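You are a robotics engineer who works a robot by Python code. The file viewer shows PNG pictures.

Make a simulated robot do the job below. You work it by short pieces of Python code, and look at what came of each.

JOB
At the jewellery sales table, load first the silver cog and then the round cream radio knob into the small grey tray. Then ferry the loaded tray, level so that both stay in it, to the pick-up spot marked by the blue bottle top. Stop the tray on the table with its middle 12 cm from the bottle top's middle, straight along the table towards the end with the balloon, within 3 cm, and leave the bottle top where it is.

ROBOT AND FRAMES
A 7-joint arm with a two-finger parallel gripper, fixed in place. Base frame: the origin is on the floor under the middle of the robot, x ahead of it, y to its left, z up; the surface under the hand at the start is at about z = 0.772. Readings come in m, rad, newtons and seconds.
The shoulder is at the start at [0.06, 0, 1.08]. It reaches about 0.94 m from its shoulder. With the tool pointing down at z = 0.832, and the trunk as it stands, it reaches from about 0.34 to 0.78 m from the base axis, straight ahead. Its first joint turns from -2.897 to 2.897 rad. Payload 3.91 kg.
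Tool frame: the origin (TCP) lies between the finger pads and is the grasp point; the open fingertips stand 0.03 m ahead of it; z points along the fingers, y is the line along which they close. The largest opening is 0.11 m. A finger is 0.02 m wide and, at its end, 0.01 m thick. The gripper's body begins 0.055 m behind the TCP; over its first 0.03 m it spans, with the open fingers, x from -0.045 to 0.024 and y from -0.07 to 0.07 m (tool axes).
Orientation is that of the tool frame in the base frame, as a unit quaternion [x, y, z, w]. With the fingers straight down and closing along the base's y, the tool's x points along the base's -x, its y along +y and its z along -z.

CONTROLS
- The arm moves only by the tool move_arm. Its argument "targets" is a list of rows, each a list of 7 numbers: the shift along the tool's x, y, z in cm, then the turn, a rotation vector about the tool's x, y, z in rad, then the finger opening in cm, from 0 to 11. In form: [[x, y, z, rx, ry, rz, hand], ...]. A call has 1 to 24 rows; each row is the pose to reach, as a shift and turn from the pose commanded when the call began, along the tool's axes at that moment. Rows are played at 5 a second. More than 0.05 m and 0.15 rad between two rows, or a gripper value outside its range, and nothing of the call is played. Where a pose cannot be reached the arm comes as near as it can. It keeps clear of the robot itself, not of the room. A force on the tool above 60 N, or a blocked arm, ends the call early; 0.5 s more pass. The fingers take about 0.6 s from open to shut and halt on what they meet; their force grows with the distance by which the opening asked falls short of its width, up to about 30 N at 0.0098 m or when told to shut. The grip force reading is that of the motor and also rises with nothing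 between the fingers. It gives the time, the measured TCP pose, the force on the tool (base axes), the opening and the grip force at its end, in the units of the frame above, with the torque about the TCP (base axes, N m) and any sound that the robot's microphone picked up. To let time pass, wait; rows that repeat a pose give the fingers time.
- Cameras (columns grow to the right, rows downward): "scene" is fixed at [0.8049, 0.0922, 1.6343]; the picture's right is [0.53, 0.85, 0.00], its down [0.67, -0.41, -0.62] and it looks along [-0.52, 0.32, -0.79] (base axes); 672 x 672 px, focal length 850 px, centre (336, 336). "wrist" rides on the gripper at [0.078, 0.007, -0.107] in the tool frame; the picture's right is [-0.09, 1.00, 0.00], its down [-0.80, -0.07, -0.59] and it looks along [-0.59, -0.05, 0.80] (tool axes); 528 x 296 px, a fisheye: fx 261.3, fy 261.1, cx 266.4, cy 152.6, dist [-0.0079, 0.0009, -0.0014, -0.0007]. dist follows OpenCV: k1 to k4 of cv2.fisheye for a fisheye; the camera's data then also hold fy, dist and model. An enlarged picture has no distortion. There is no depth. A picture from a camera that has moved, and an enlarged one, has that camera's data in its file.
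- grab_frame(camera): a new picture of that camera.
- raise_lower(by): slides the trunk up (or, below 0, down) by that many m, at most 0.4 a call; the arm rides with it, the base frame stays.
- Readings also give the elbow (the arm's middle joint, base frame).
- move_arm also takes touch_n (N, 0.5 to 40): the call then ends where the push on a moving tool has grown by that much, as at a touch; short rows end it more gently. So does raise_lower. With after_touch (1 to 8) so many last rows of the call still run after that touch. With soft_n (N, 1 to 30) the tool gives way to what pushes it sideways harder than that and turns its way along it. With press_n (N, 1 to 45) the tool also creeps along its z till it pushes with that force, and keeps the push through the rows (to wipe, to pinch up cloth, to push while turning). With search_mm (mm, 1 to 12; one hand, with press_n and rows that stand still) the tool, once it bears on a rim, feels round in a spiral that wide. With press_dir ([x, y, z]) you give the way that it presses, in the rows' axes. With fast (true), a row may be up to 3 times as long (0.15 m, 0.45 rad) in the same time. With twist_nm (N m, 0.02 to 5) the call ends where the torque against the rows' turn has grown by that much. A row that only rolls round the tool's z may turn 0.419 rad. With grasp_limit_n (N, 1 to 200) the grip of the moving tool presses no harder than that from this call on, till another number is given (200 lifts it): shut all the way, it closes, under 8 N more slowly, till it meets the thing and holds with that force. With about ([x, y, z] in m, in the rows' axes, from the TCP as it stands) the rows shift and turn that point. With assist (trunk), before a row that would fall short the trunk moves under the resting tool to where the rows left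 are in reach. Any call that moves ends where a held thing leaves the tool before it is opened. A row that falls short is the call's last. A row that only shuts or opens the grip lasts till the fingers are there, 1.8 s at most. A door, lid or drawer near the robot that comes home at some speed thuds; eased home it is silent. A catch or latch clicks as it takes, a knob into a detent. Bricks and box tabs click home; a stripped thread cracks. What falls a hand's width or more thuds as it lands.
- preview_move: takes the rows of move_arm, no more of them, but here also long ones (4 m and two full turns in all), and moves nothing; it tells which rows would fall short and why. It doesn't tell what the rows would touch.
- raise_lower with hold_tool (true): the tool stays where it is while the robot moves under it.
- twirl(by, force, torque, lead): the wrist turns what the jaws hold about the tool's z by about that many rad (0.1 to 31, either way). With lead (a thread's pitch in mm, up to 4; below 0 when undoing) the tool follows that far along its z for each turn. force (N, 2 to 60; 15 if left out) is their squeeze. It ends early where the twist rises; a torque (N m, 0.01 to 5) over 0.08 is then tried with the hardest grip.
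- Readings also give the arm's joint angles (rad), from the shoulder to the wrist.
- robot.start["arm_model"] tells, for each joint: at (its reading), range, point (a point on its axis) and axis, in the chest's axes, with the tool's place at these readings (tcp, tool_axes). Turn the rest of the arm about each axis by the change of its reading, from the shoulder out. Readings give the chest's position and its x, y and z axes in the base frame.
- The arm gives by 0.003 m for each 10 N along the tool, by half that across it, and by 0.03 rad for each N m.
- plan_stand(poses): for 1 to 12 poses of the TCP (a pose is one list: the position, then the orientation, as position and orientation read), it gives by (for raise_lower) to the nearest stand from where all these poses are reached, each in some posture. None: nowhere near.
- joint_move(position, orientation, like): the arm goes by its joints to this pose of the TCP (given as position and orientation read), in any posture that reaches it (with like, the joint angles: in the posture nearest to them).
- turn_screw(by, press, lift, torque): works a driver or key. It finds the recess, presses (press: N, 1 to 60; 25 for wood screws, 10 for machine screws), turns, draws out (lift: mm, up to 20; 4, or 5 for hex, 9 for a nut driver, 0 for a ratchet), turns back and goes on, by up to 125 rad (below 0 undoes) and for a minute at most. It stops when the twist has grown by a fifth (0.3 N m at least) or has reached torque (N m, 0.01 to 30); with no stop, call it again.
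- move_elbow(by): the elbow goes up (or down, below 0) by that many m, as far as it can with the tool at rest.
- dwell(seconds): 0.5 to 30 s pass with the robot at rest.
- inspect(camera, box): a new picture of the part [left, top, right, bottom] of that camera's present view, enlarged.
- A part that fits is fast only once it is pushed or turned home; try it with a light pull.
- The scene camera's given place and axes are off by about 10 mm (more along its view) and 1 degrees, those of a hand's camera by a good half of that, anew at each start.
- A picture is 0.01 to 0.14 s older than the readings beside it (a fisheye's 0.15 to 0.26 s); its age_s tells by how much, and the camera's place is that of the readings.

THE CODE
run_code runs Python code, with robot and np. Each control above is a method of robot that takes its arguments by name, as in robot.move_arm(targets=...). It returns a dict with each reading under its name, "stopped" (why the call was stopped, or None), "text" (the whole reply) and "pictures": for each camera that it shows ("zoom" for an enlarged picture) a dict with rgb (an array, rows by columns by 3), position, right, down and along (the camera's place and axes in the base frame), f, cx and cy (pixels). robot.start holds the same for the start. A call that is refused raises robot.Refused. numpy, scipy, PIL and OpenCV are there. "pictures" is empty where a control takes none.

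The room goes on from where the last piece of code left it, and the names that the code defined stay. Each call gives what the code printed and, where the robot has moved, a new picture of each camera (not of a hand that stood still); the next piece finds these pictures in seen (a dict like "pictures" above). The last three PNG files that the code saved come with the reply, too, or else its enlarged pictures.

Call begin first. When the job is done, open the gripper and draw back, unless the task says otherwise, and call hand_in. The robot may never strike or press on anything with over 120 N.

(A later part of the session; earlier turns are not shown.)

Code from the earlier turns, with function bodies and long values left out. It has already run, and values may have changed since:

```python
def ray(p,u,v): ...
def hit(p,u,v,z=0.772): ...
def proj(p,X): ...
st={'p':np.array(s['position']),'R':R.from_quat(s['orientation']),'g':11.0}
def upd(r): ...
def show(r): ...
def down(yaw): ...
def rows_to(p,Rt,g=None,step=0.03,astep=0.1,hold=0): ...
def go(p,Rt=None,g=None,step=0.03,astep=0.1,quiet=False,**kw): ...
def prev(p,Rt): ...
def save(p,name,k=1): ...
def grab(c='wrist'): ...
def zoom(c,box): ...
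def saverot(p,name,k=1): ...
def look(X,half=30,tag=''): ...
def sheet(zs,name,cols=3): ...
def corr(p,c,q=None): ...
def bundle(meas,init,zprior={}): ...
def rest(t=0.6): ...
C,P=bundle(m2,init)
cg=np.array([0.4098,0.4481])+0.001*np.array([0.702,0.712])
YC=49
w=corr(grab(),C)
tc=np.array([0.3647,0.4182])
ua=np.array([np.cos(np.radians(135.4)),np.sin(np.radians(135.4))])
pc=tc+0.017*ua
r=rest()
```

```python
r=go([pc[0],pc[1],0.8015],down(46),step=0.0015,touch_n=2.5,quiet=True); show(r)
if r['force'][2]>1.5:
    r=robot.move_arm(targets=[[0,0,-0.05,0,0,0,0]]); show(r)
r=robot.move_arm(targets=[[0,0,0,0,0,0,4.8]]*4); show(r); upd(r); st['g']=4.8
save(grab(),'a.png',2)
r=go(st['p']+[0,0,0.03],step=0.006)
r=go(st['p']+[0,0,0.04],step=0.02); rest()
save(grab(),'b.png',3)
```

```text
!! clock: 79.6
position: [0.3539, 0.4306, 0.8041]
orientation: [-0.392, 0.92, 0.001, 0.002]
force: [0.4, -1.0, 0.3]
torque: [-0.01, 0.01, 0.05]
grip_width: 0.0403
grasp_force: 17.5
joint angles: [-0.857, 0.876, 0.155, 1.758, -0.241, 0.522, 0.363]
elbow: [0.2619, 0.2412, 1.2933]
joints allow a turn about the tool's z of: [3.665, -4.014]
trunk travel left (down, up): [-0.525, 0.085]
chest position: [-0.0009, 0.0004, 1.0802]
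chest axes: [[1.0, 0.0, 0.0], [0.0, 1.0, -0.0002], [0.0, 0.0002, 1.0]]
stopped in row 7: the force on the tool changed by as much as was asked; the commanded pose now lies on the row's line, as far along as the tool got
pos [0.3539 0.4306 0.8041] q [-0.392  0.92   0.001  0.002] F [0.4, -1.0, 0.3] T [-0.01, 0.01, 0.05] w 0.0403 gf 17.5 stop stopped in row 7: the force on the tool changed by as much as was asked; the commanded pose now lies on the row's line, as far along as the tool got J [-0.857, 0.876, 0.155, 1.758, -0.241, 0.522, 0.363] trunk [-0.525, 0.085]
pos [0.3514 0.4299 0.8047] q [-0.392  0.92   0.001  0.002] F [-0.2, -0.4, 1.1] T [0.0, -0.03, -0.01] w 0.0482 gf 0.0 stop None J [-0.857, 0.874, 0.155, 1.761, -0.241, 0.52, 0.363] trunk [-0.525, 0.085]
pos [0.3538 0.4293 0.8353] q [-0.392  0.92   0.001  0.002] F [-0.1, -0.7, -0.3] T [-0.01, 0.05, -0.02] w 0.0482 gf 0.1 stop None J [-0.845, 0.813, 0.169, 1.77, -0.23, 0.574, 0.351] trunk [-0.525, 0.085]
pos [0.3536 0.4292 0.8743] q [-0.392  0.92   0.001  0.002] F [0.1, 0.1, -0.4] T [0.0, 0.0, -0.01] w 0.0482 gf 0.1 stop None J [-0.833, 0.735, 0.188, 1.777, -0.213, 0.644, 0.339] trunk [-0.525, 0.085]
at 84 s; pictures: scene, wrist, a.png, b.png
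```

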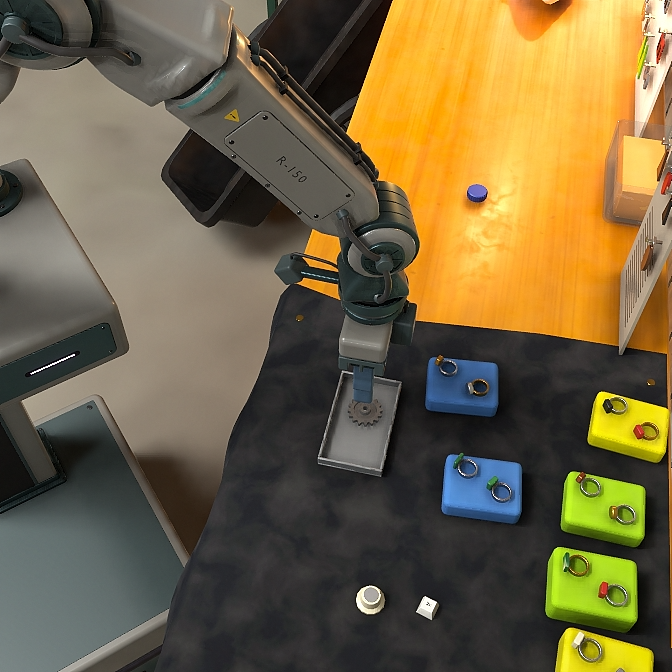

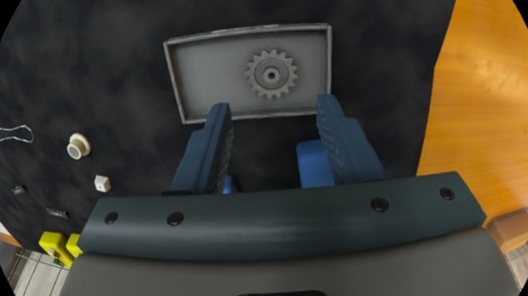

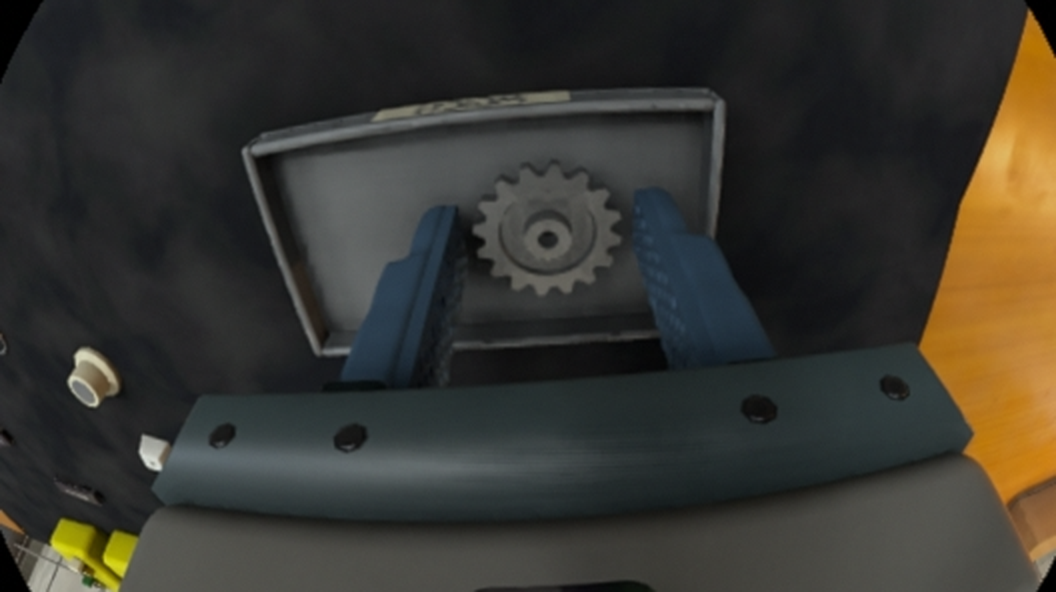

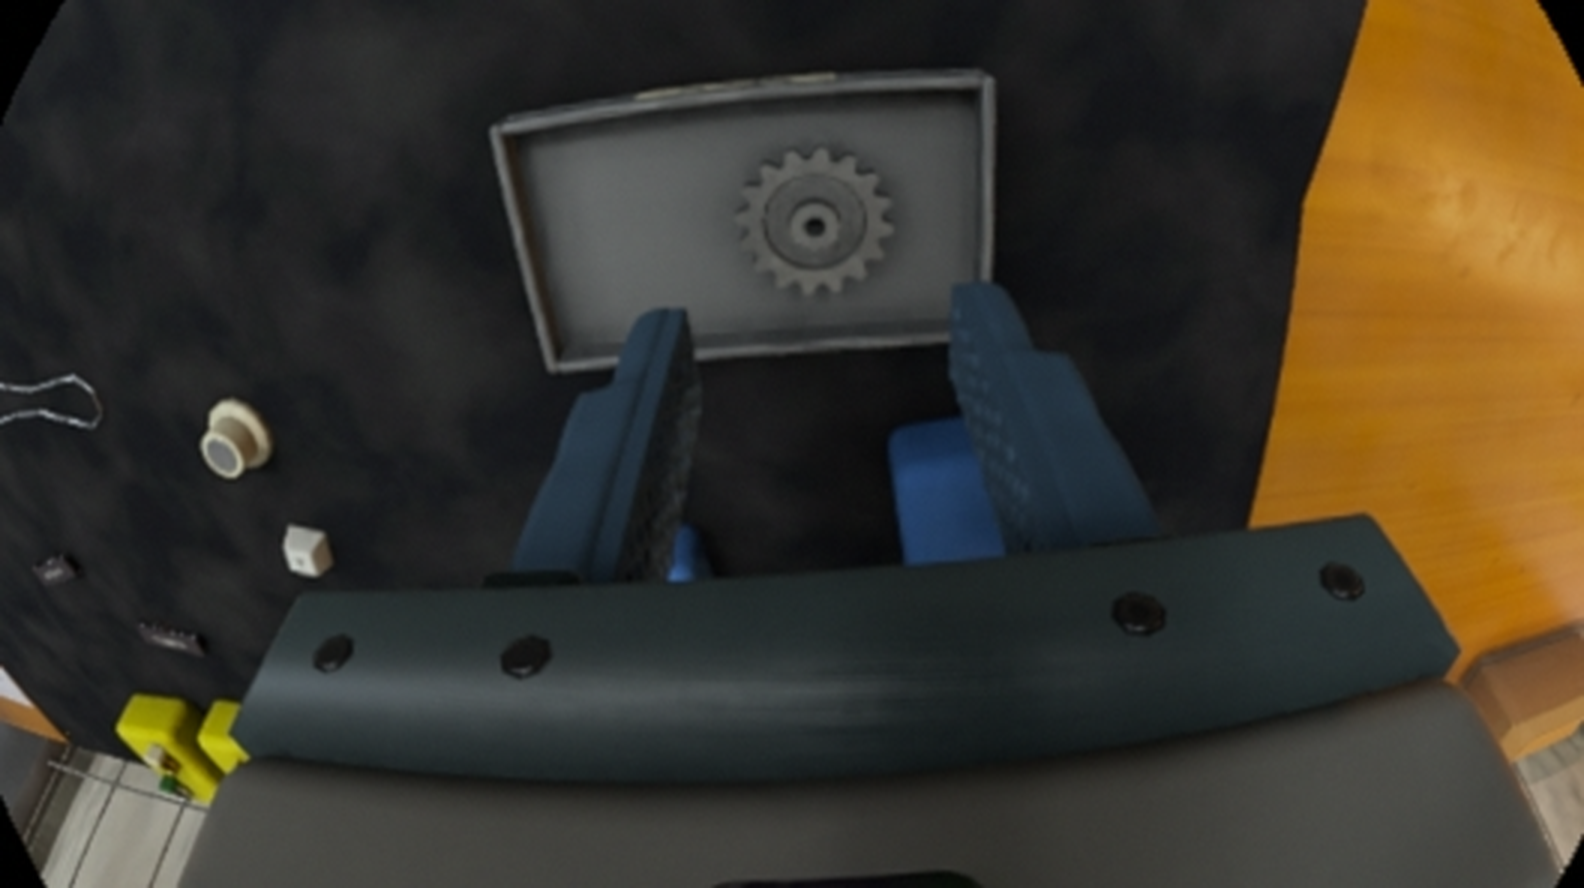

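```python
kn=np.array([0.551,0.309,0.782])
K=[]
go([0.50,0.35,0.88],down(45),g=5.0); rest(); K.append(look(kn,half=35))
go([0.58,0.27,0.87],down(45)); rest(); K.append(look(kn,half=35))
go([0.551,0.309,0.855],down(45)); rest(); K.append(look(kn,half=35))
sheet(K,'a.png')
```

```text
pos [0.4998 0.3476 0.8811] q [-0.38   0.925  0.    -0.003] F [-0.2, 0.2, 0.3] T [0.01, 0.0, 0.01] w 0.0501 gf 0.0 stop None J [-0.531, 0.808, 0.201, 1.6, -0.208, 0.759, 0.042] trunk [-0.525, 0.085]
pos [0.5806 0.267  0.8698] q [-0.381  0.924  0.001 -0.003] F [-0.2, -0.6, -0.1] T [-0.04, 0.0, -0.03] w 0.0501 gf 0.1 stop None J [-0.34, 0.876, 0.202, 1.496, -0.216, 0.796, -0.157] trunk [-0.525, 0.085]
pos [0.5522 0.3075 0.8561] q [-0.381  0.924 -0.001 -0.002] F [0.2, 0.0, 0.0] T [-0.01, -0.02, 0.0] w 0.0501 gf 0.1 stop None J [-0.431, 0.888, 0.192, 1.517, -0.218, 0.761, -0.068] trunk [-0.525, 0.085]
cell 528 528
at 89 s; pictures: scene, wrist, a.png
```

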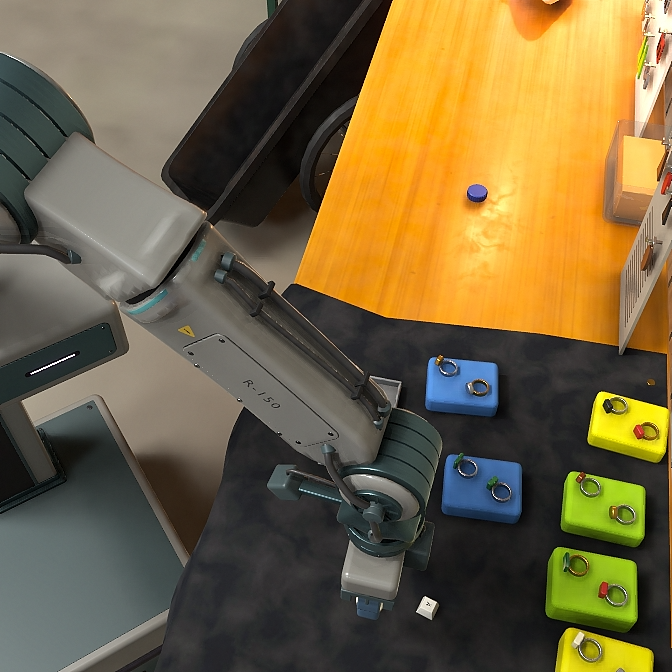

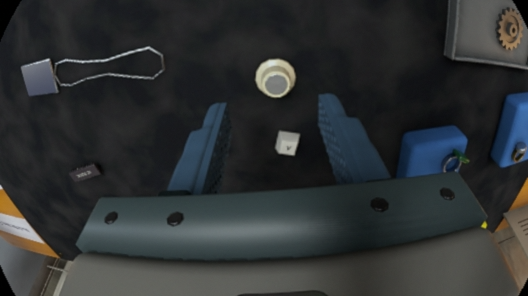

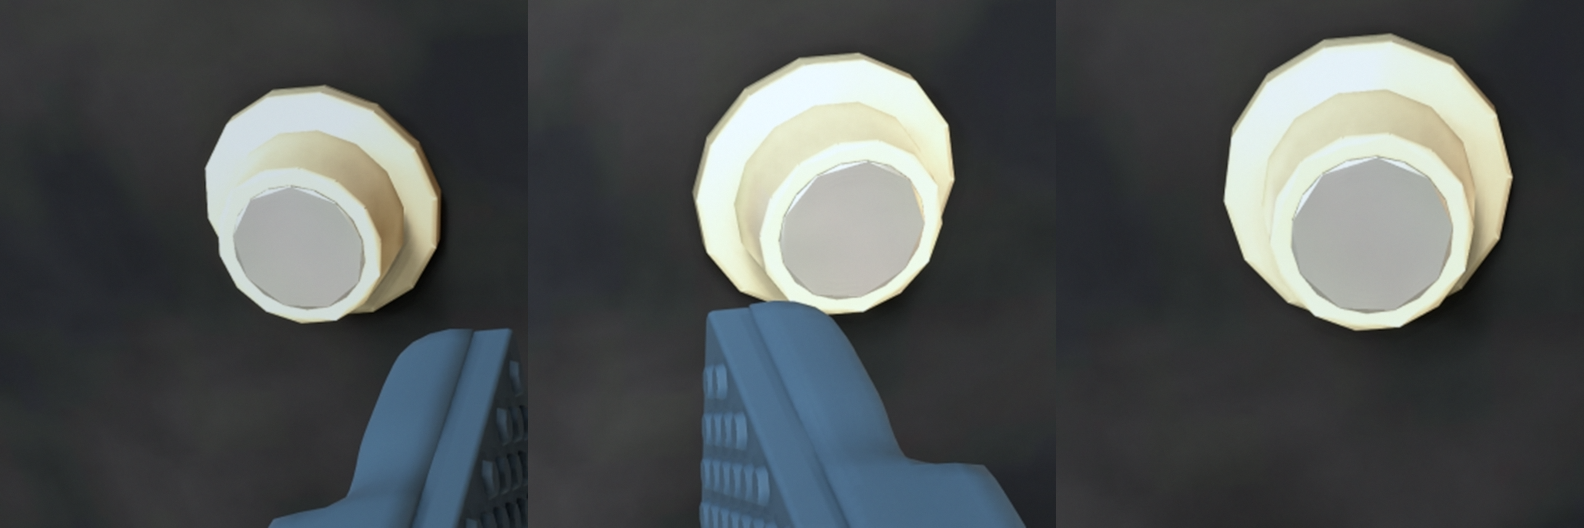

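```python
def tri(l):
    Aq=np.zeros((3,3));b=np.zeros(3)
    for z,uv in l:
        o,d=ray(corr(z,C),*uv); M=np.eye(3)-np.outer(d,d); Aq+=M;b+=M@o
    return np.linalg.solve(Aq,b)
kt=tri([(K[0],(298.5,247)),(K[1],(851.5-528,230)),(K[2],(1372-1056,234))]);print(kt)
zc=corr(K[2],C)
for uv,zz in [((1225-1056,190),.7735),((1511-1056,177),.7735),((1267-1056,185),.777),((1473-1056,180),.777),((1272-1056,235),kt[2]),((1470-1056,228),kt[2]),((1368-1056,38),.7735),((1370-1056,90),.777)]:
    h=hit(zc,*uv,zz); print(h, np.linalg.norm(h[:2]-kt[:2]))
# heights at which the near edges lie at their known radii
for uv in [(1368-1056,42),(1370-1056,90)]:
    print([ (round(zz,4),round(np.linalg.norm(hit(zc,*uv,zz)[:2]-kt[:2]),4)) for zz in np.arange(.77,.782,.002)])
```

```text
[0.5495 0.309  0.7875]
[0.5604 0.298  0.7735] 0.015485416122237278
[0.5403 0.32   0.7735] 0.014297274584656964
[0.5561 0.3003 0.777 ] 0.010979834764182999
[0.5423 0.3161 0.777 ] 0.010088653276533192
[0.5567 0.3016 0.7875] 0.010349540625526408
[0.5438 0.316  0.7875] 0.009024813462901396
[0.5392 0.2994 0.7735] 0.014108959291406913
[0.5422 0.3021 0.777 ] 0.010075303081827738
[(np.float64(0.77), np.float64(0.0127)), (np.float64(0.772), np.float64(0.0133)), (np.float64(0.774), np.float64(0.0139)), (np.float64(0.776), np.float64(0.0144)), (np.float64(0.778), np.float64(0.015)), (np.float64(0.78), np.float64(0.0156)), (np.float64(0.782), np.float64(0.0161))]
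[(np.float64(0.77), np.float64(0.0079)), (np.float64(0.772), np.float64(0.0085)), (np.float64(0.774), np.float64(0.0092)), (np.float64(0.776), np.float64(0.0098)), (np.float64(0.778), np.float64(0.0104)), (np.float64(0.78), np.float64(0.011)), (np.float64(0.782), np.float64(0.0116))]
at 89 s; pictures: none, as the robot has not moved
```

```python
kn=np.array([0.5497,0.3088])
prev([kn[0],kn[1],0.85],down(135.4))
go([kn[0],kn[1],0.85],down(135.4),g=4.0); r=rest(); upd(r)
z=look(kt,half=40); save(z,'b.png'); print(proj(corr(z,C),kt))
go([kn[0],kn[1],0.825],down(135.4),step=0.008); r=rest(); show(r)
w=corr(grab(),C); save(w,'a.png',3); print(proj(w,kt)*3)
```

```text
every row is in reach
pos [0.5507 0.3089 0.8497] q [ 0.925 -0.381 -0.002  0.002] F [0.7, -0.3, 0.1] T [0.01, -0.02, 0.01] w 0.0401 gf 0.0 stop None J [-0.209, 0.969, 0.545, 1.52, -0.614, 0.833, -1.377] trunk [-0.525, 0.085]
[305.5951 227.6058]
pos [0.5506 0.3097 0.8237] q [ 0.925 -0.38  -0.001  0.002] F [0.2, -0.7, -0.1] T [-0.05, 0.02, 0.01] w 0.0401 gf 0.0 stop None J [-0.225, 1.011, 0.522, 1.515, -0.634, 0.794, -1.361] trunk [-0.525, 0.085]
pos [0.5506 0.3096 0.824 ] q [ 0.924 -0.381 -0.002  0.001] F [0.5, -0.9, -0.6] T [0.01, -0.01, 0.0] w 0.0401 gf 0.0 stop None J [-0.225, 1.011, 0.522, 1.517, -0.634, 0.794, -1.361] trunk [-0.525, 0.085]
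[816.0027 318.9752]
at 95 s; pictures: scene, wrist, b.png, a.png
```

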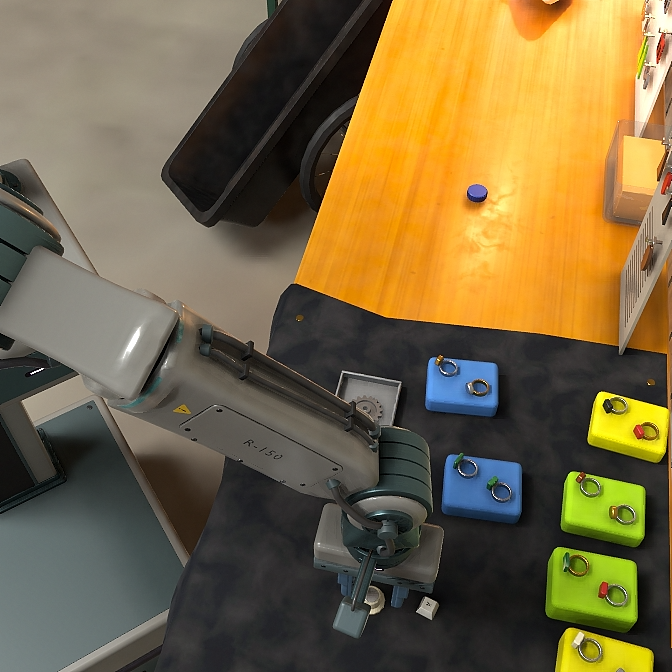

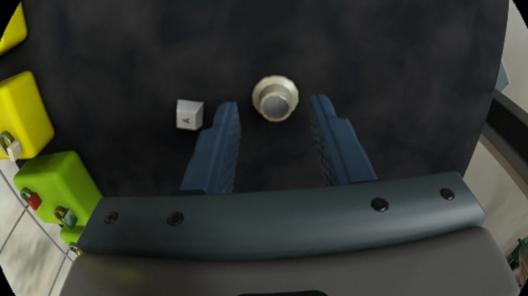

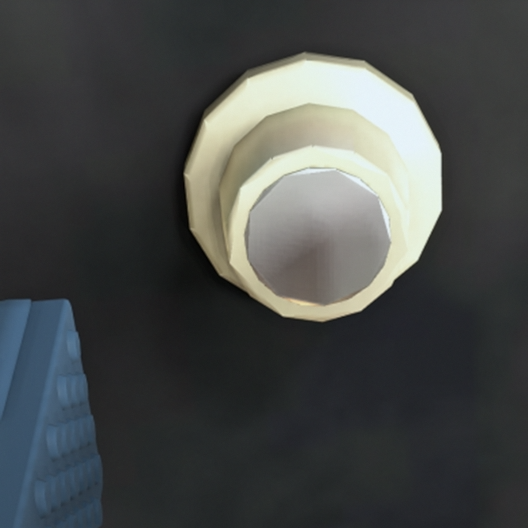

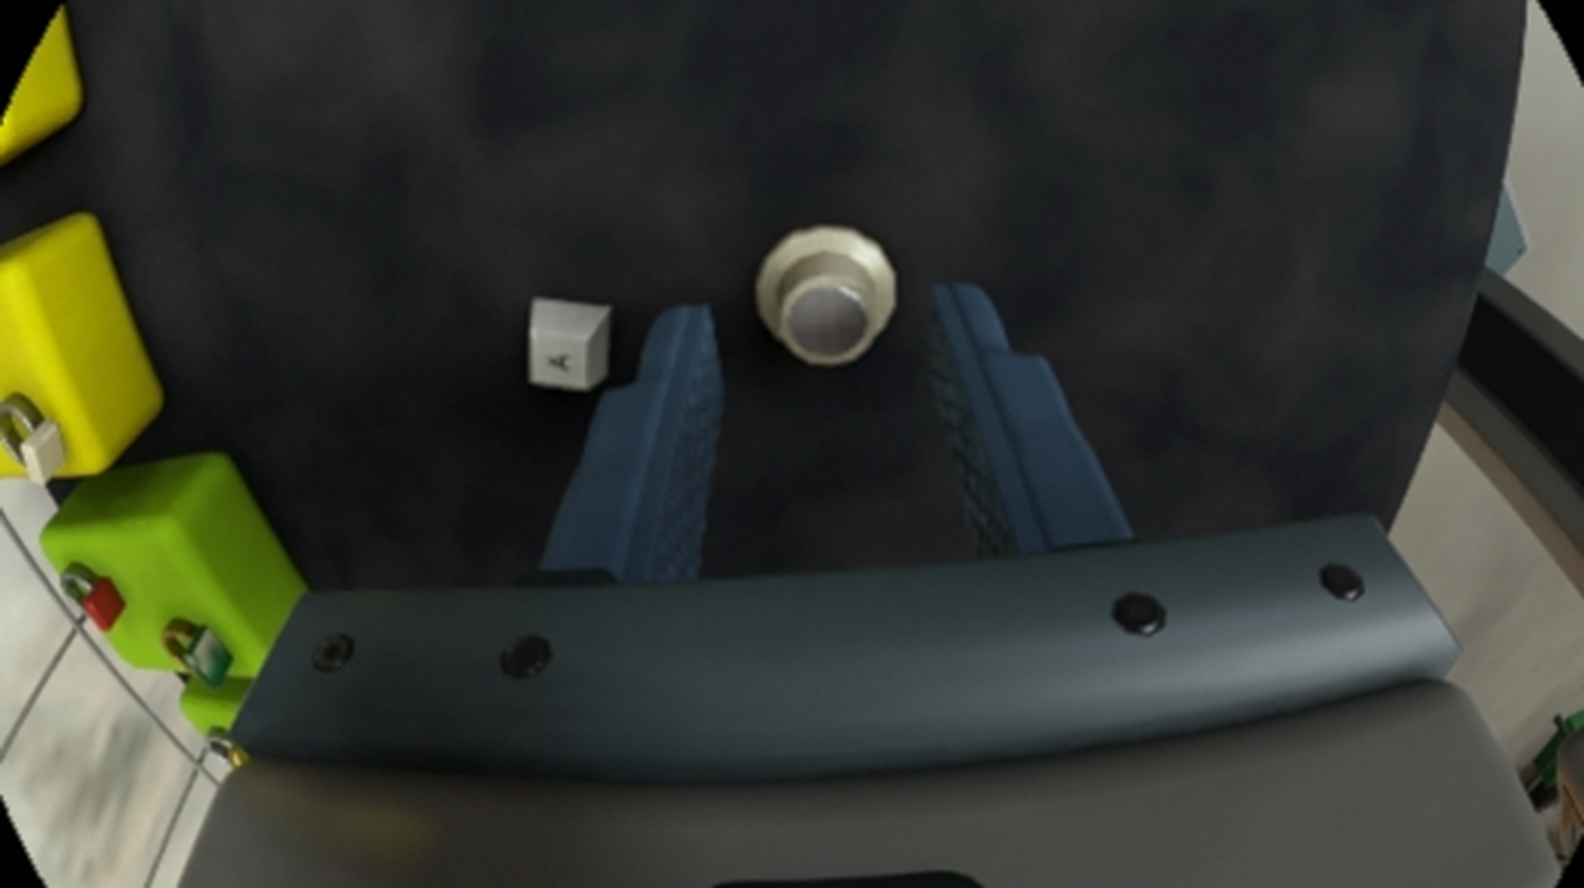

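```python
upd(st['last'])
r=go([0.549,0.3085,0.808],down(135.4),g=3.6,step=0.003,touch_n=3); r=rest(); show(r)
save(grab(),'b.png',2)
r=robot.move_arm(targets=[[0,0,0,0,0,0,0.0]]*3,grasp_limit_n=18); show(r); upd(r); st['g']=0.0
zk=r['position'][2]
r=go(st['p']+[0,0,0.006],step=0.003); r=rest(2.5); show(r)
save(grab(),'a.png',3)
```

```text
pos [0.5501 0.3061 0.8098] q [ 0.924 -0.381  0.003 -0.001] F [-0.5, 0.3, -0.5] T [-0.01, -0.03, 0.01] w 0.0356 gf 0.1 stop None J [-0.234, 1.026, 0.501, 1.531, -0.653, 0.749, -1.342] trunk [-0.525, 0.085]
pos [0.5501 0.306  0.8101] q [ 0.924 -0.381  0.003 -0.001] F [-0.3, 0.3, 0.0] T [-0.02, 0.02, 0.01] w 0.0356 gf 0.1 stop None J [-0.234, 1.026, 0.501, 1.531, -0.653, 0.749, -1.342] trunk [-0.525, 0.085]
pos [0.5502 0.3063 0.8097] q [ 0.924 -0.381  0.003 -0.001] F [-0.2, -0.5, -0.5] T [0.0, 0.01, 0.01] w 0.0265 gf 17.7 stop None J [-0.236, 1.028, 0.501, 1.529, -0.653, 0.75, -1.342] trunk [-0.525, 0.085]
pos [0.5488 0.3069 0.8139] q [ 0.924 -0.381  0.003 -0.001] F [-0.3, 0.1, -0.2] T [0.01, 0.01, -0.02] w 0.0265 gf 17.1 stop None J [-0.23, 1.014, 0.506, 1.534, -0.648, 0.759, -1.346] trunk [-0.525, 0.085]
pos [0.5489 0.307  0.8138] q [ 0.924 -0.381  0.003 -0.001] F [0.2, 0.0, 0.8] T [0.0, -0.03, 0.0] w 0.0265 gf 16.6 stop None J [-0.23, 1.014, 0.506, 1.534, -0.648, 0.757, -1.346] trunk [-0.525, 0.085]
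at 102 s; pictures: scene, wrist, b.png, a.png
```

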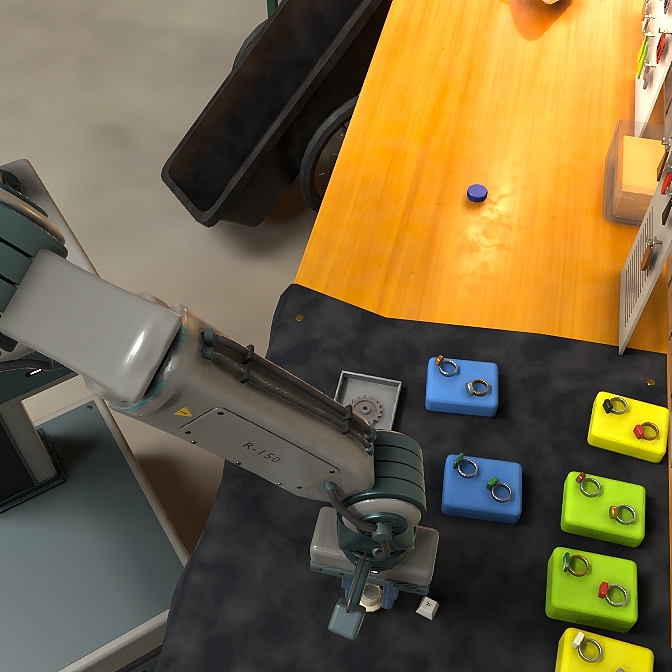

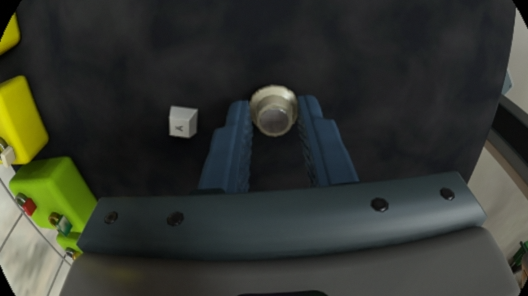

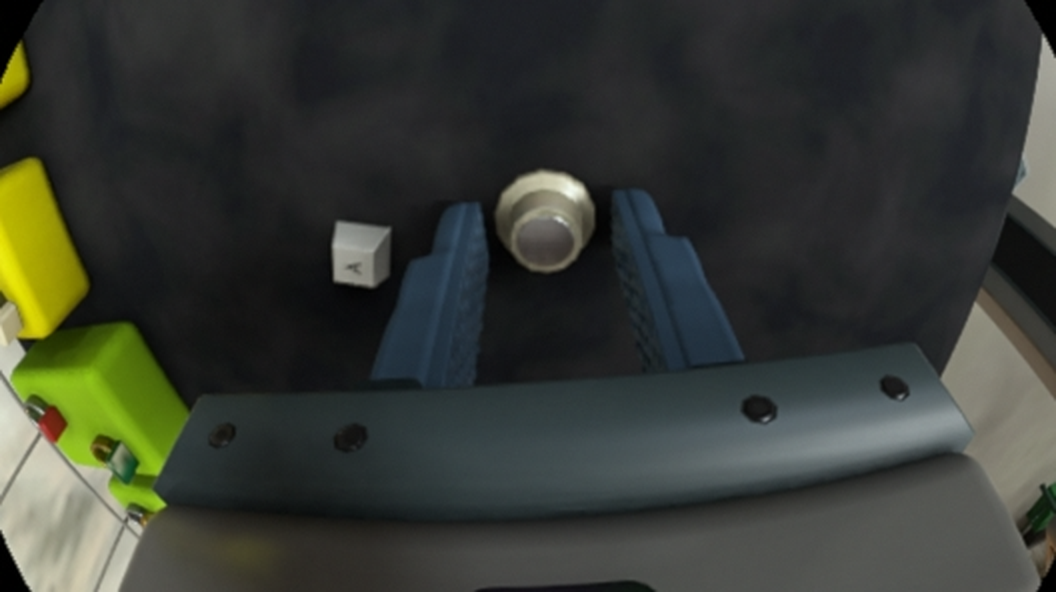

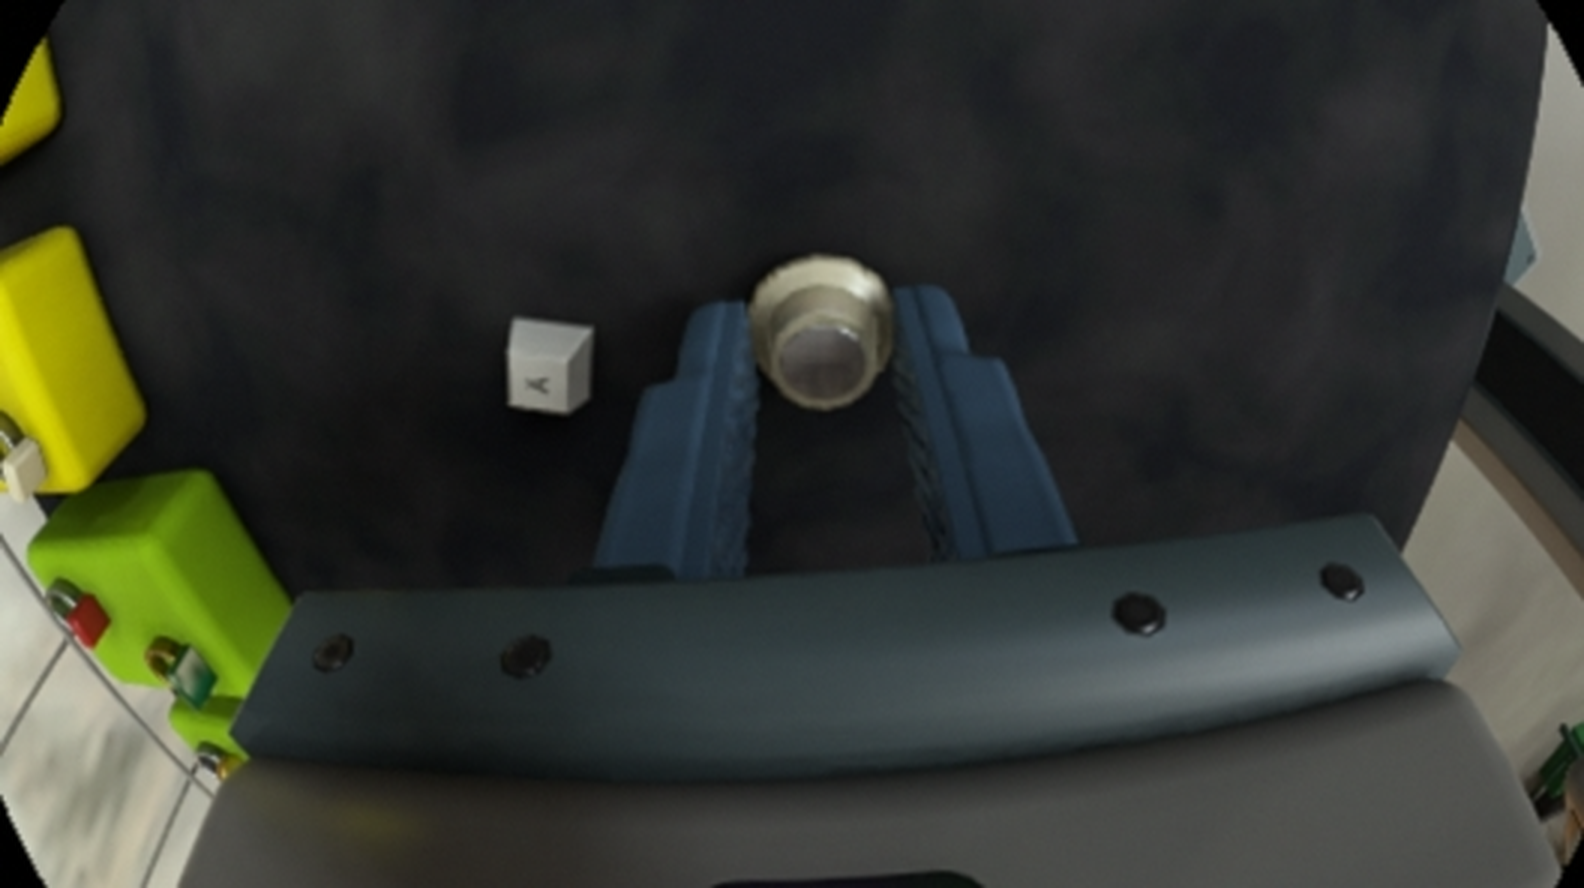

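```python
z1=zoom('wrist',[234,72,314,152]); r=rest(5); show(r); z2=zoom('wrist',[234,72,314,152])
z3=zoom('scene',[335,560,415,640])
sheet([z1,z2],'a.png'); save(z3,'b.png')
```

```text
pos [0.5489 0.307  0.8138] q [ 0.924 -0.381  0.003 -0.001] F [0.4, 0.2, -0.8] T [0.0, 0.01, -0.02] w 0.0262 gf 17.1 stop None J [-0.23, 1.014, 0.506, 1.534, -0.648, 0.757, -1.346] trunk [-0.525, 0.085]
cell 528 528
at 107 s; pictures: scene, wrist, a.png, b.png
```

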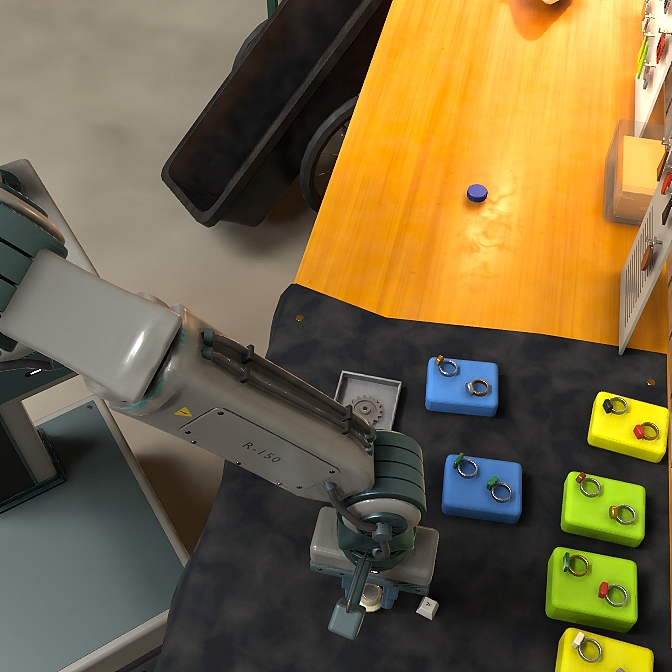

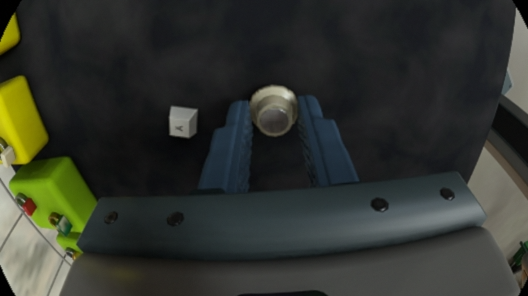

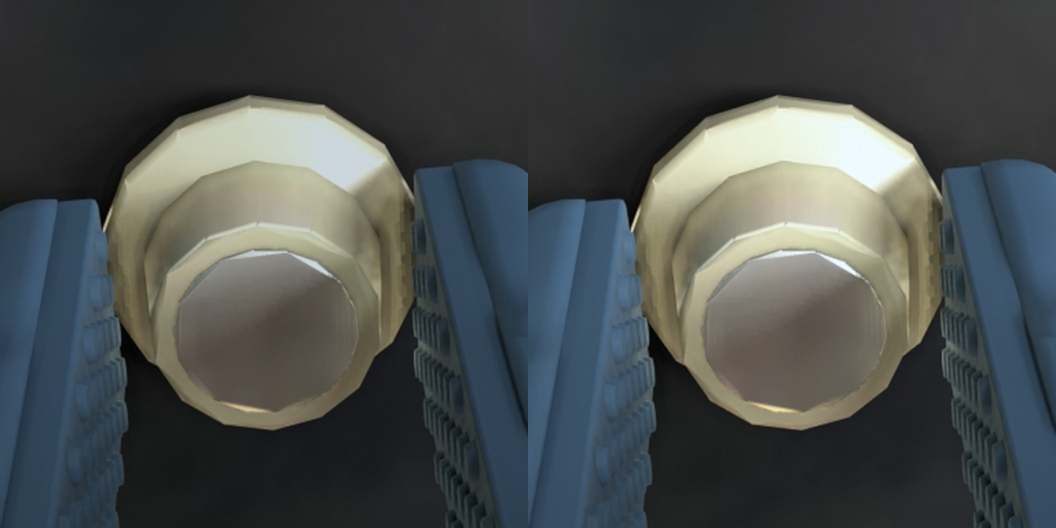

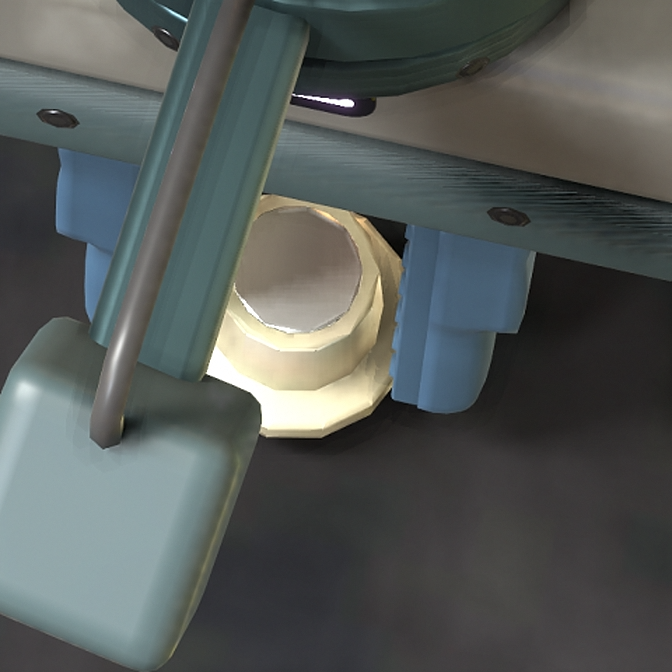

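```python
upd(st['last'])
p1=tc-0.10*ua; p2=tc-0.030*ua
r=go([st['p'][0],st['p'][1],0.818],down(135.4),step=0.003)
r=go([p1[0],p1[1],0.818],down(135.4),step=0.008); assert not r['stopped'] and r['grip_width']>0.025
r=go([p1[0],p1[1],0.833],down(135.4),step=0.005); assert not r['stopped'] and r['grip_width']>0.025
r=go([p2[0],p2[1],0.833],down(135.4),step=0.008); assert not r['stopped'] and r['grip_width']>0.025
r=go([p2[0],p2[1],0.821],down(135.4),step=0.004,touch_n=3); r=rest(); show(r); print(p2)
save(grab(),'a.png',3)
```

```text
pos [0.5483 0.307  0.8194] q [ 0.926 -0.377 -0.001 -0.003] F [-0.6, -0.3, 0.0] T [-0.01, -0.02, -0.05] w 0.0262 gf 16.7 stop None J [-0.222, 1.012, 0.518, 1.531, -0.641, 0.77, -1.363] trunk [-0.525, 0.085]
pos [0.4356 0.347  0.8212] q [ 0.926 -0.377 -0.002  0.001] F [0.4, -0.5, 0.5] T [-0.03, -0.01, -0.03] w 0.0262 gf 17.1 stop None J [-0.389, 0.892, 0.48, 1.792, -0.658, 0.627, -1.103] trunk [-0.525, 0.085]
pos [0.4359 0.3487 0.8347] q [ 0.926 -0.378 -0.002  0.001] F [-0.2, 0.1, -0.9] T [-0.01, 0.02, -0.01] w 0.0262 gf 17.2 stop None J [-0.375, 0.866, 0.499, 1.796, -0.642, 0.651, -1.115] trunk [-0.525, 0.085]
pos [0.3856 0.3978 0.8351] q [ 0.926 -0.377 -0.002  0.001] F [-0.1, 0.2, 0.0] T [0.03, 0.03, 0.01] w 0.0262 gf 17.0 stop None J [-0.518, 0.867, 0.492, 1.792, -0.634, 0.651, -0.984] trunk [-0.525, 0.085]
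pos [0.3859 0.3965 0.8232] q [ 0.926 -0.378 -0.002  0.001] F [-0.1, 0.3, 0.2] T [0.02, -0.01, 0.01] w 0.0262 gf 16.9 stop None J [-0.529, 0.888, 0.478, 1.787, -0.646, 0.632, -0.976] trunk [-0.525, 0.085]
pos [0.3859 0.3966 0.8231] q [ 0.926 -0.377 -0.002  0.001] F [0.0, 0.4, 0.9] T [0.0, -0.02, 0.02] w 0.0262 gf 17.0 stop None J [-0.529, 0.888, 0.478, 1.787, -0.646, 0.632, -0.976] trunk [-0.525, 0.085]
[0.3861 0.3971]
at 116 s; pictures: scene, wrist, a.png
```

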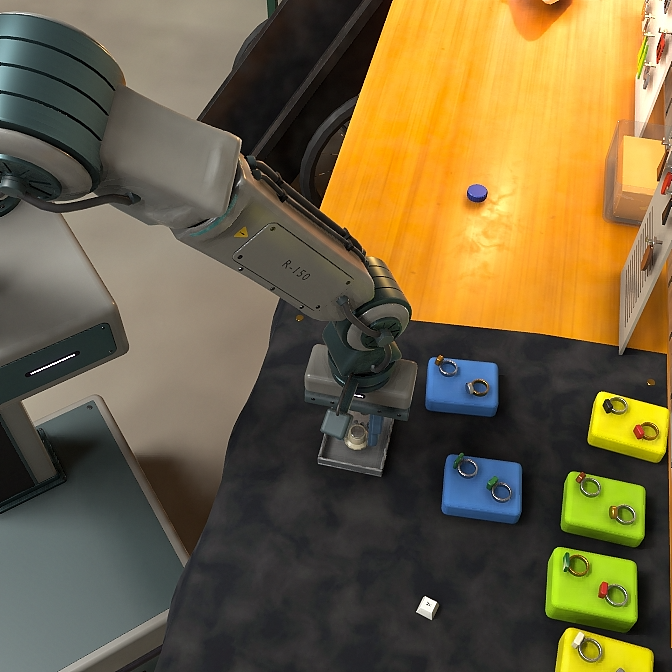

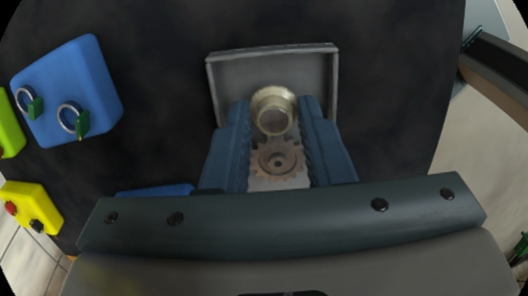

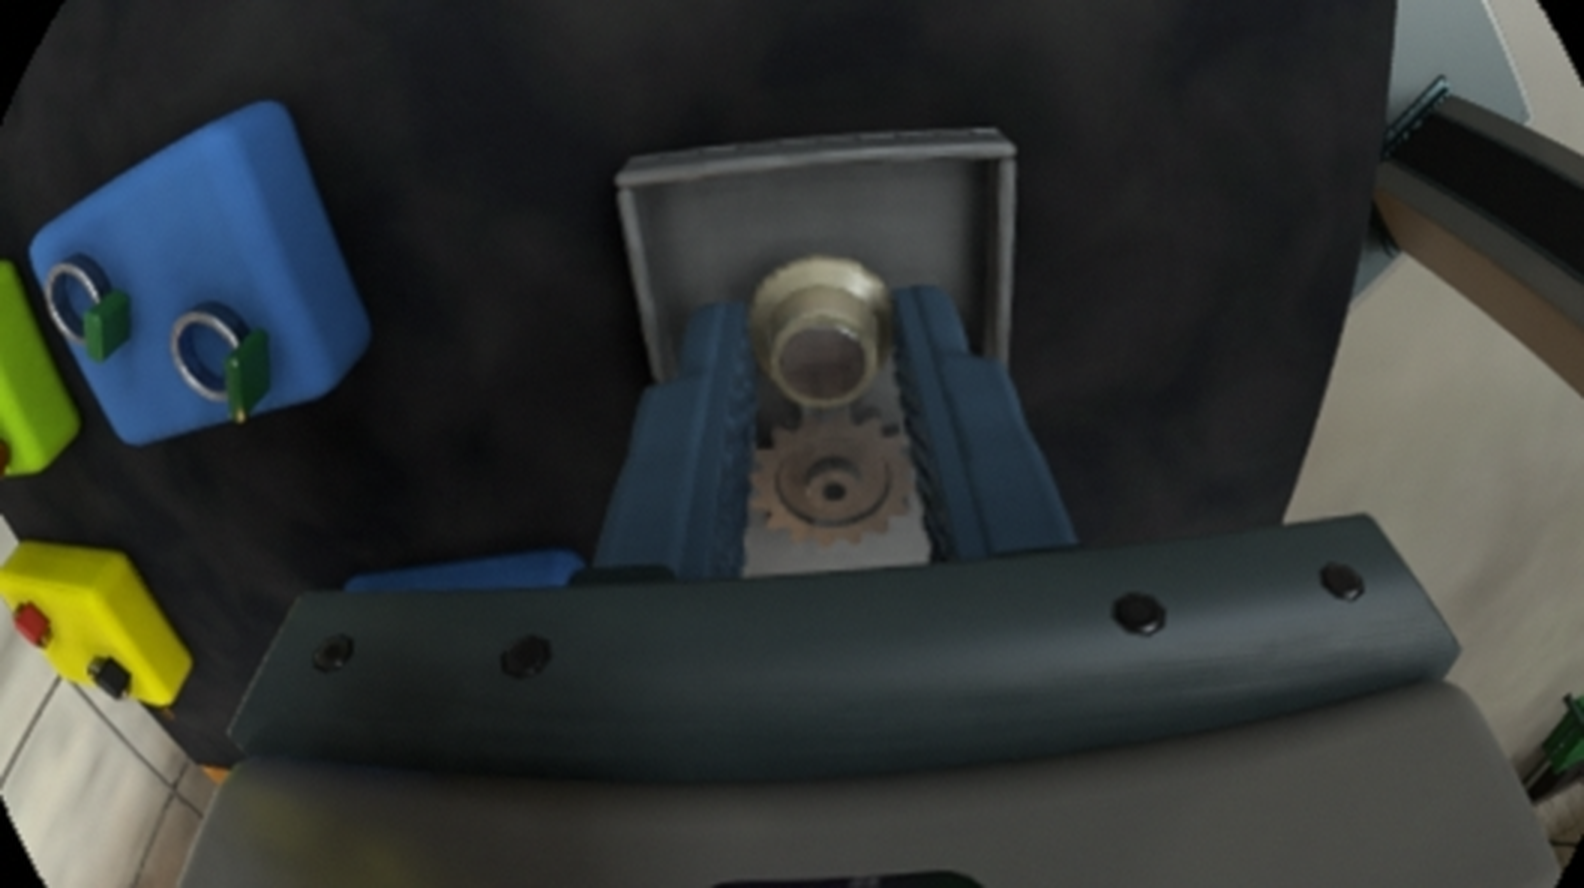

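```python
r=go([p2[0],p2[1],0.807],down(135.4),step=0.0015,touch_n=2.5,quiet=True); show(r)
r=robot.move_arm(targets=[[0,0,0,0,0,0,3.6]]*4); show(r); upd(r); st['g']=3.6
r=go(st['p']+[0,0,0.025],down(135.4),step=0.006)
r=go([tc[0],tc[1],0.87],down(135.4),step=0.02,g=10.0); rest()
T3=look(np.array([tc[0],tc[1],0.784]),half=80); save(T3,'a.png',2)
```

```text
!! clock: 119.0
position: [0.3855, 0.3972, 0.8109]
orientation: [0.926, -0.377, -0.002, 0.001]
force: [-0.6, 0.3, 1.6]
torque: [0.01, -0.02, 0.04]
grip_width: 0.0262
grasp_force: 17.1
joint angles: [-0.538, 0.909, 0.464, 1.784, -0.658, 0.613, -0.967]
elbow: [0.3277, 0.1794, 1.2877]
joints allow a turn about the tool's z of: [5.411, -2.443]
trunk travel left (down, up): [-0.525, 0.085]
chest position: [-0.0009, 0.0004, 1.0802]
chest axes: [[1.0, 0.0, 0.0], [0.0, 1.0, -0.0002], [0.0, 0.0002, 1.0]]
stopped in row 10: the force on the tool changed by as much as was asked; the commanded pose now lies on the row's line, as far along as the tool got
pos [0.3855 0.3972 0.8109] q [ 0.926 -0.377 -0.002  0.001] F [-0.6, 0.3, 1.6] T [0.01, -0.02, 0.04] w 0.0262 gf 17.1 stop stopped in row 10: the force on the tool changed by as much as was asked; the commanded pose now lies on the row's line, as far along as the tool got J [-0.538, 0.909, 0.464, 1.784, -0.658, 0.613, -0.967] trunk [-0.525, 0.085]
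pos [0.3855 0.3974 0.8107] q [ 0.926 -0.377 -0.002  0.001] F [-0.1, 0.3, -0.9] T [0.02, 0.02, -0.01] w 0.0363 gf 0.2 stop None J [-0.539, 0.911, 0.464, 1.782, -0.658, 0.613, -0.967] trunk [-0.525, 0.085]
pos [0.3848 0.3962 0.836 ] q [ 0.924 -0.382  0.001 -0.002] F [-0.2, 0.6, 0.2] T [-0.03, 0.0, 0.0] w 0.0363 gf 0.1 stop None J [-0.518, 0.857, 0.489, 1.805, -0.635, 0.637, -0.972] trunk [-0.525, 0.085]
pos [0.3642 0.4179 0.87  ] q [ 0.924 -0.382  0.    -0.002] F [0.6, 0.1, -0.7] T [0.04, 0.03, -0.05] w 0.0993 gf 0.1 stop None J [-0.55, 0.803, 0.531, 1.792, -0.592, 0.705, -0.951] trunk [-0.525, 0.085]
at 123 s; pictures: scene, wrist, a.png
```

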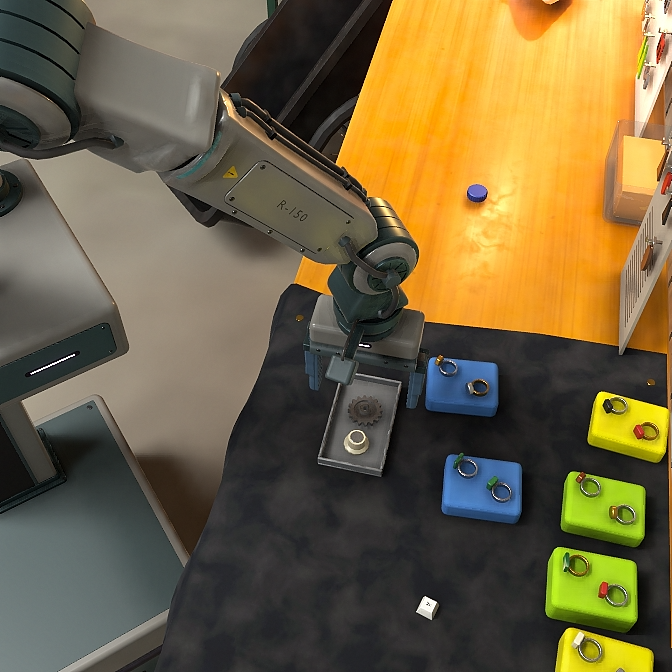

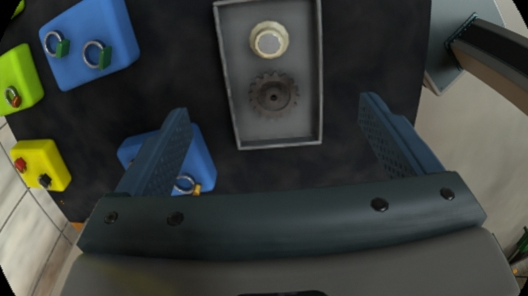

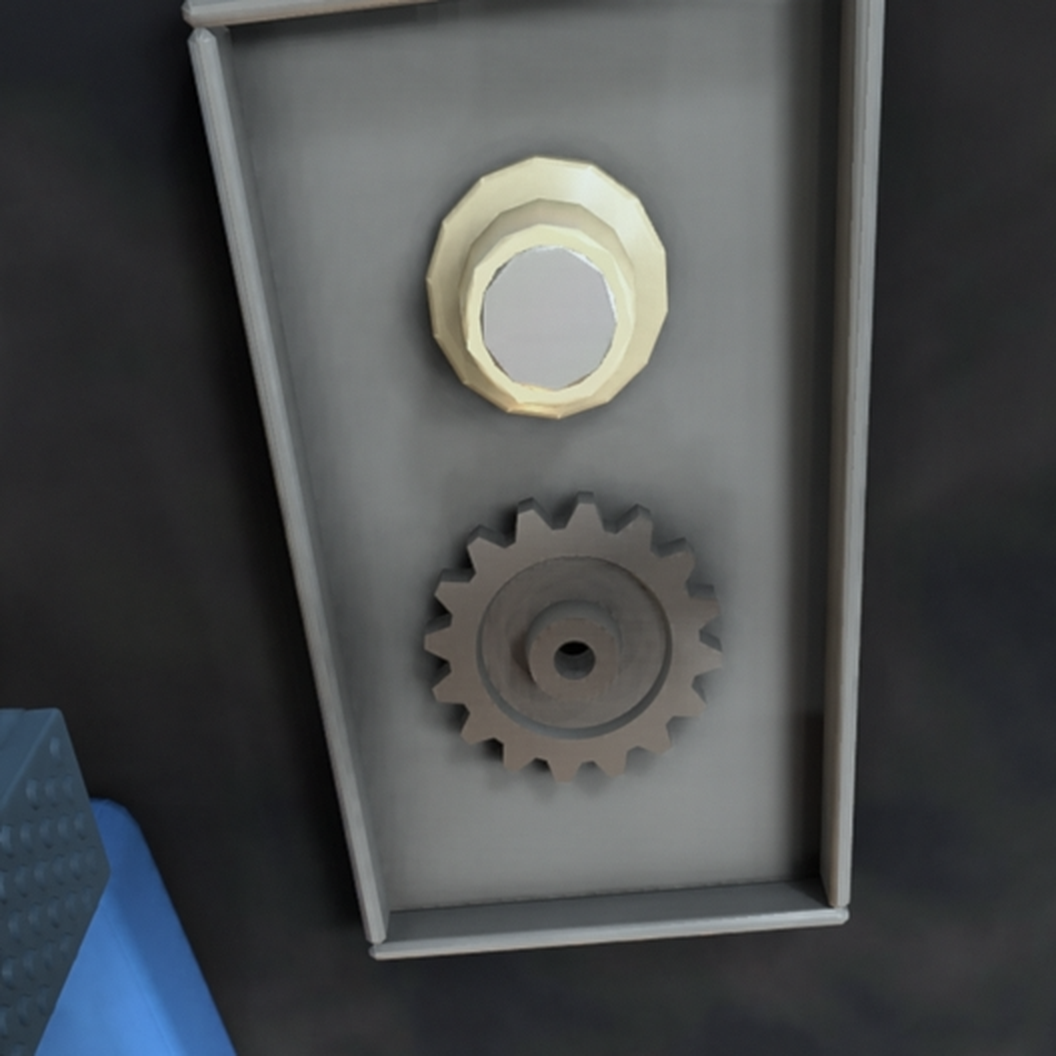

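```python
zc=corr(T3,C)
TC2=np.array([hit(zc,u/2,v/2,0.784) for u,v in[(187,12),(375,954),(845,915)]]);print(TC2,(TC2[0]+TC2[2])/2)
cap=np.array([0.121,0.775,0.783])
prev([0.207,0.691,0.80],down(135.4))
Q=[]
go([0.25,0.58,0.92],down(135.4)); rest(); Q.append(look(cap,half=25))
go([0.19,0.70,0.89],down(135.4)); rest(); Q.append(look(cap,half=25))
go([0.11,0.70,0.88],down(110)); rest(); Q.append(look(cap,half=25))
go([0.15,0.72,0.87],down(60)); rest(); Q.append(look(cap,half=25))
sheet(Q,'a.png',cols=2); save(Q[0]['full'],'b.png',3); save(Q[1]['full'],'c.png',3)
```

```text
[[0.4333 0.3997 0.784 ]
 [0.3439 0.4871 0.784 ]
 [0.2929 0.4344 0.784 ]] [0.3631 0.4171 0.784 ]
every row is in reach
pos [0.2498 0.5793 0.9197] q [ 0.924 -0.382  0.    -0.001] F [0.6, -0.1, -0.3] T [0.02, 0.01, 0.01] w 0.0993 gf 0.0 stop None J [-0.92, 0.913, 0.564, 1.386, -0.529, 0.993, -0.763] trunk [-0.525, 0.085]
pos [0.1879 0.6991 0.8901] q [ 0.924 -0.381  0.     0.   ] F [-0.1, 0.6, 0.2] T [0.0, 0.02, 0.04] w 0.0993 gf 0.0 stop None J [-1.216, 1.251, 0.536, 0.717, -0.532, 1.267, -0.784] trunk [-0.525, 0.085]
pos [0.1086 0.6993 0.8802] q [ 0.818 -0.575  0.002 -0.001] F [0.3, -0.1, 0.7] T [0.01, 0.01, -0.02] w 0.0993 gf 0.0 stop None J [-1.332, 1.204, 0.456, 0.824, -0.463, 1.189, -0.227] trunk [-0.525, 0.085]
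pos [0.1494 0.7201 0.8709] q [-0.501  0.866 -0.001  0.001] F [-1.3, -0.6, -0.2] T [-0.02, -0.02, 0.03] w 0.0993 gf 0.1 stop None J [-1.372, 1.34, 0.319, 0.517, -0.325, 1.311, 0.485] trunk [-0.525, 0.085]
cell 528 528
at 133 s; pictures: scene, wrist, a.png, b.png, c.png
```

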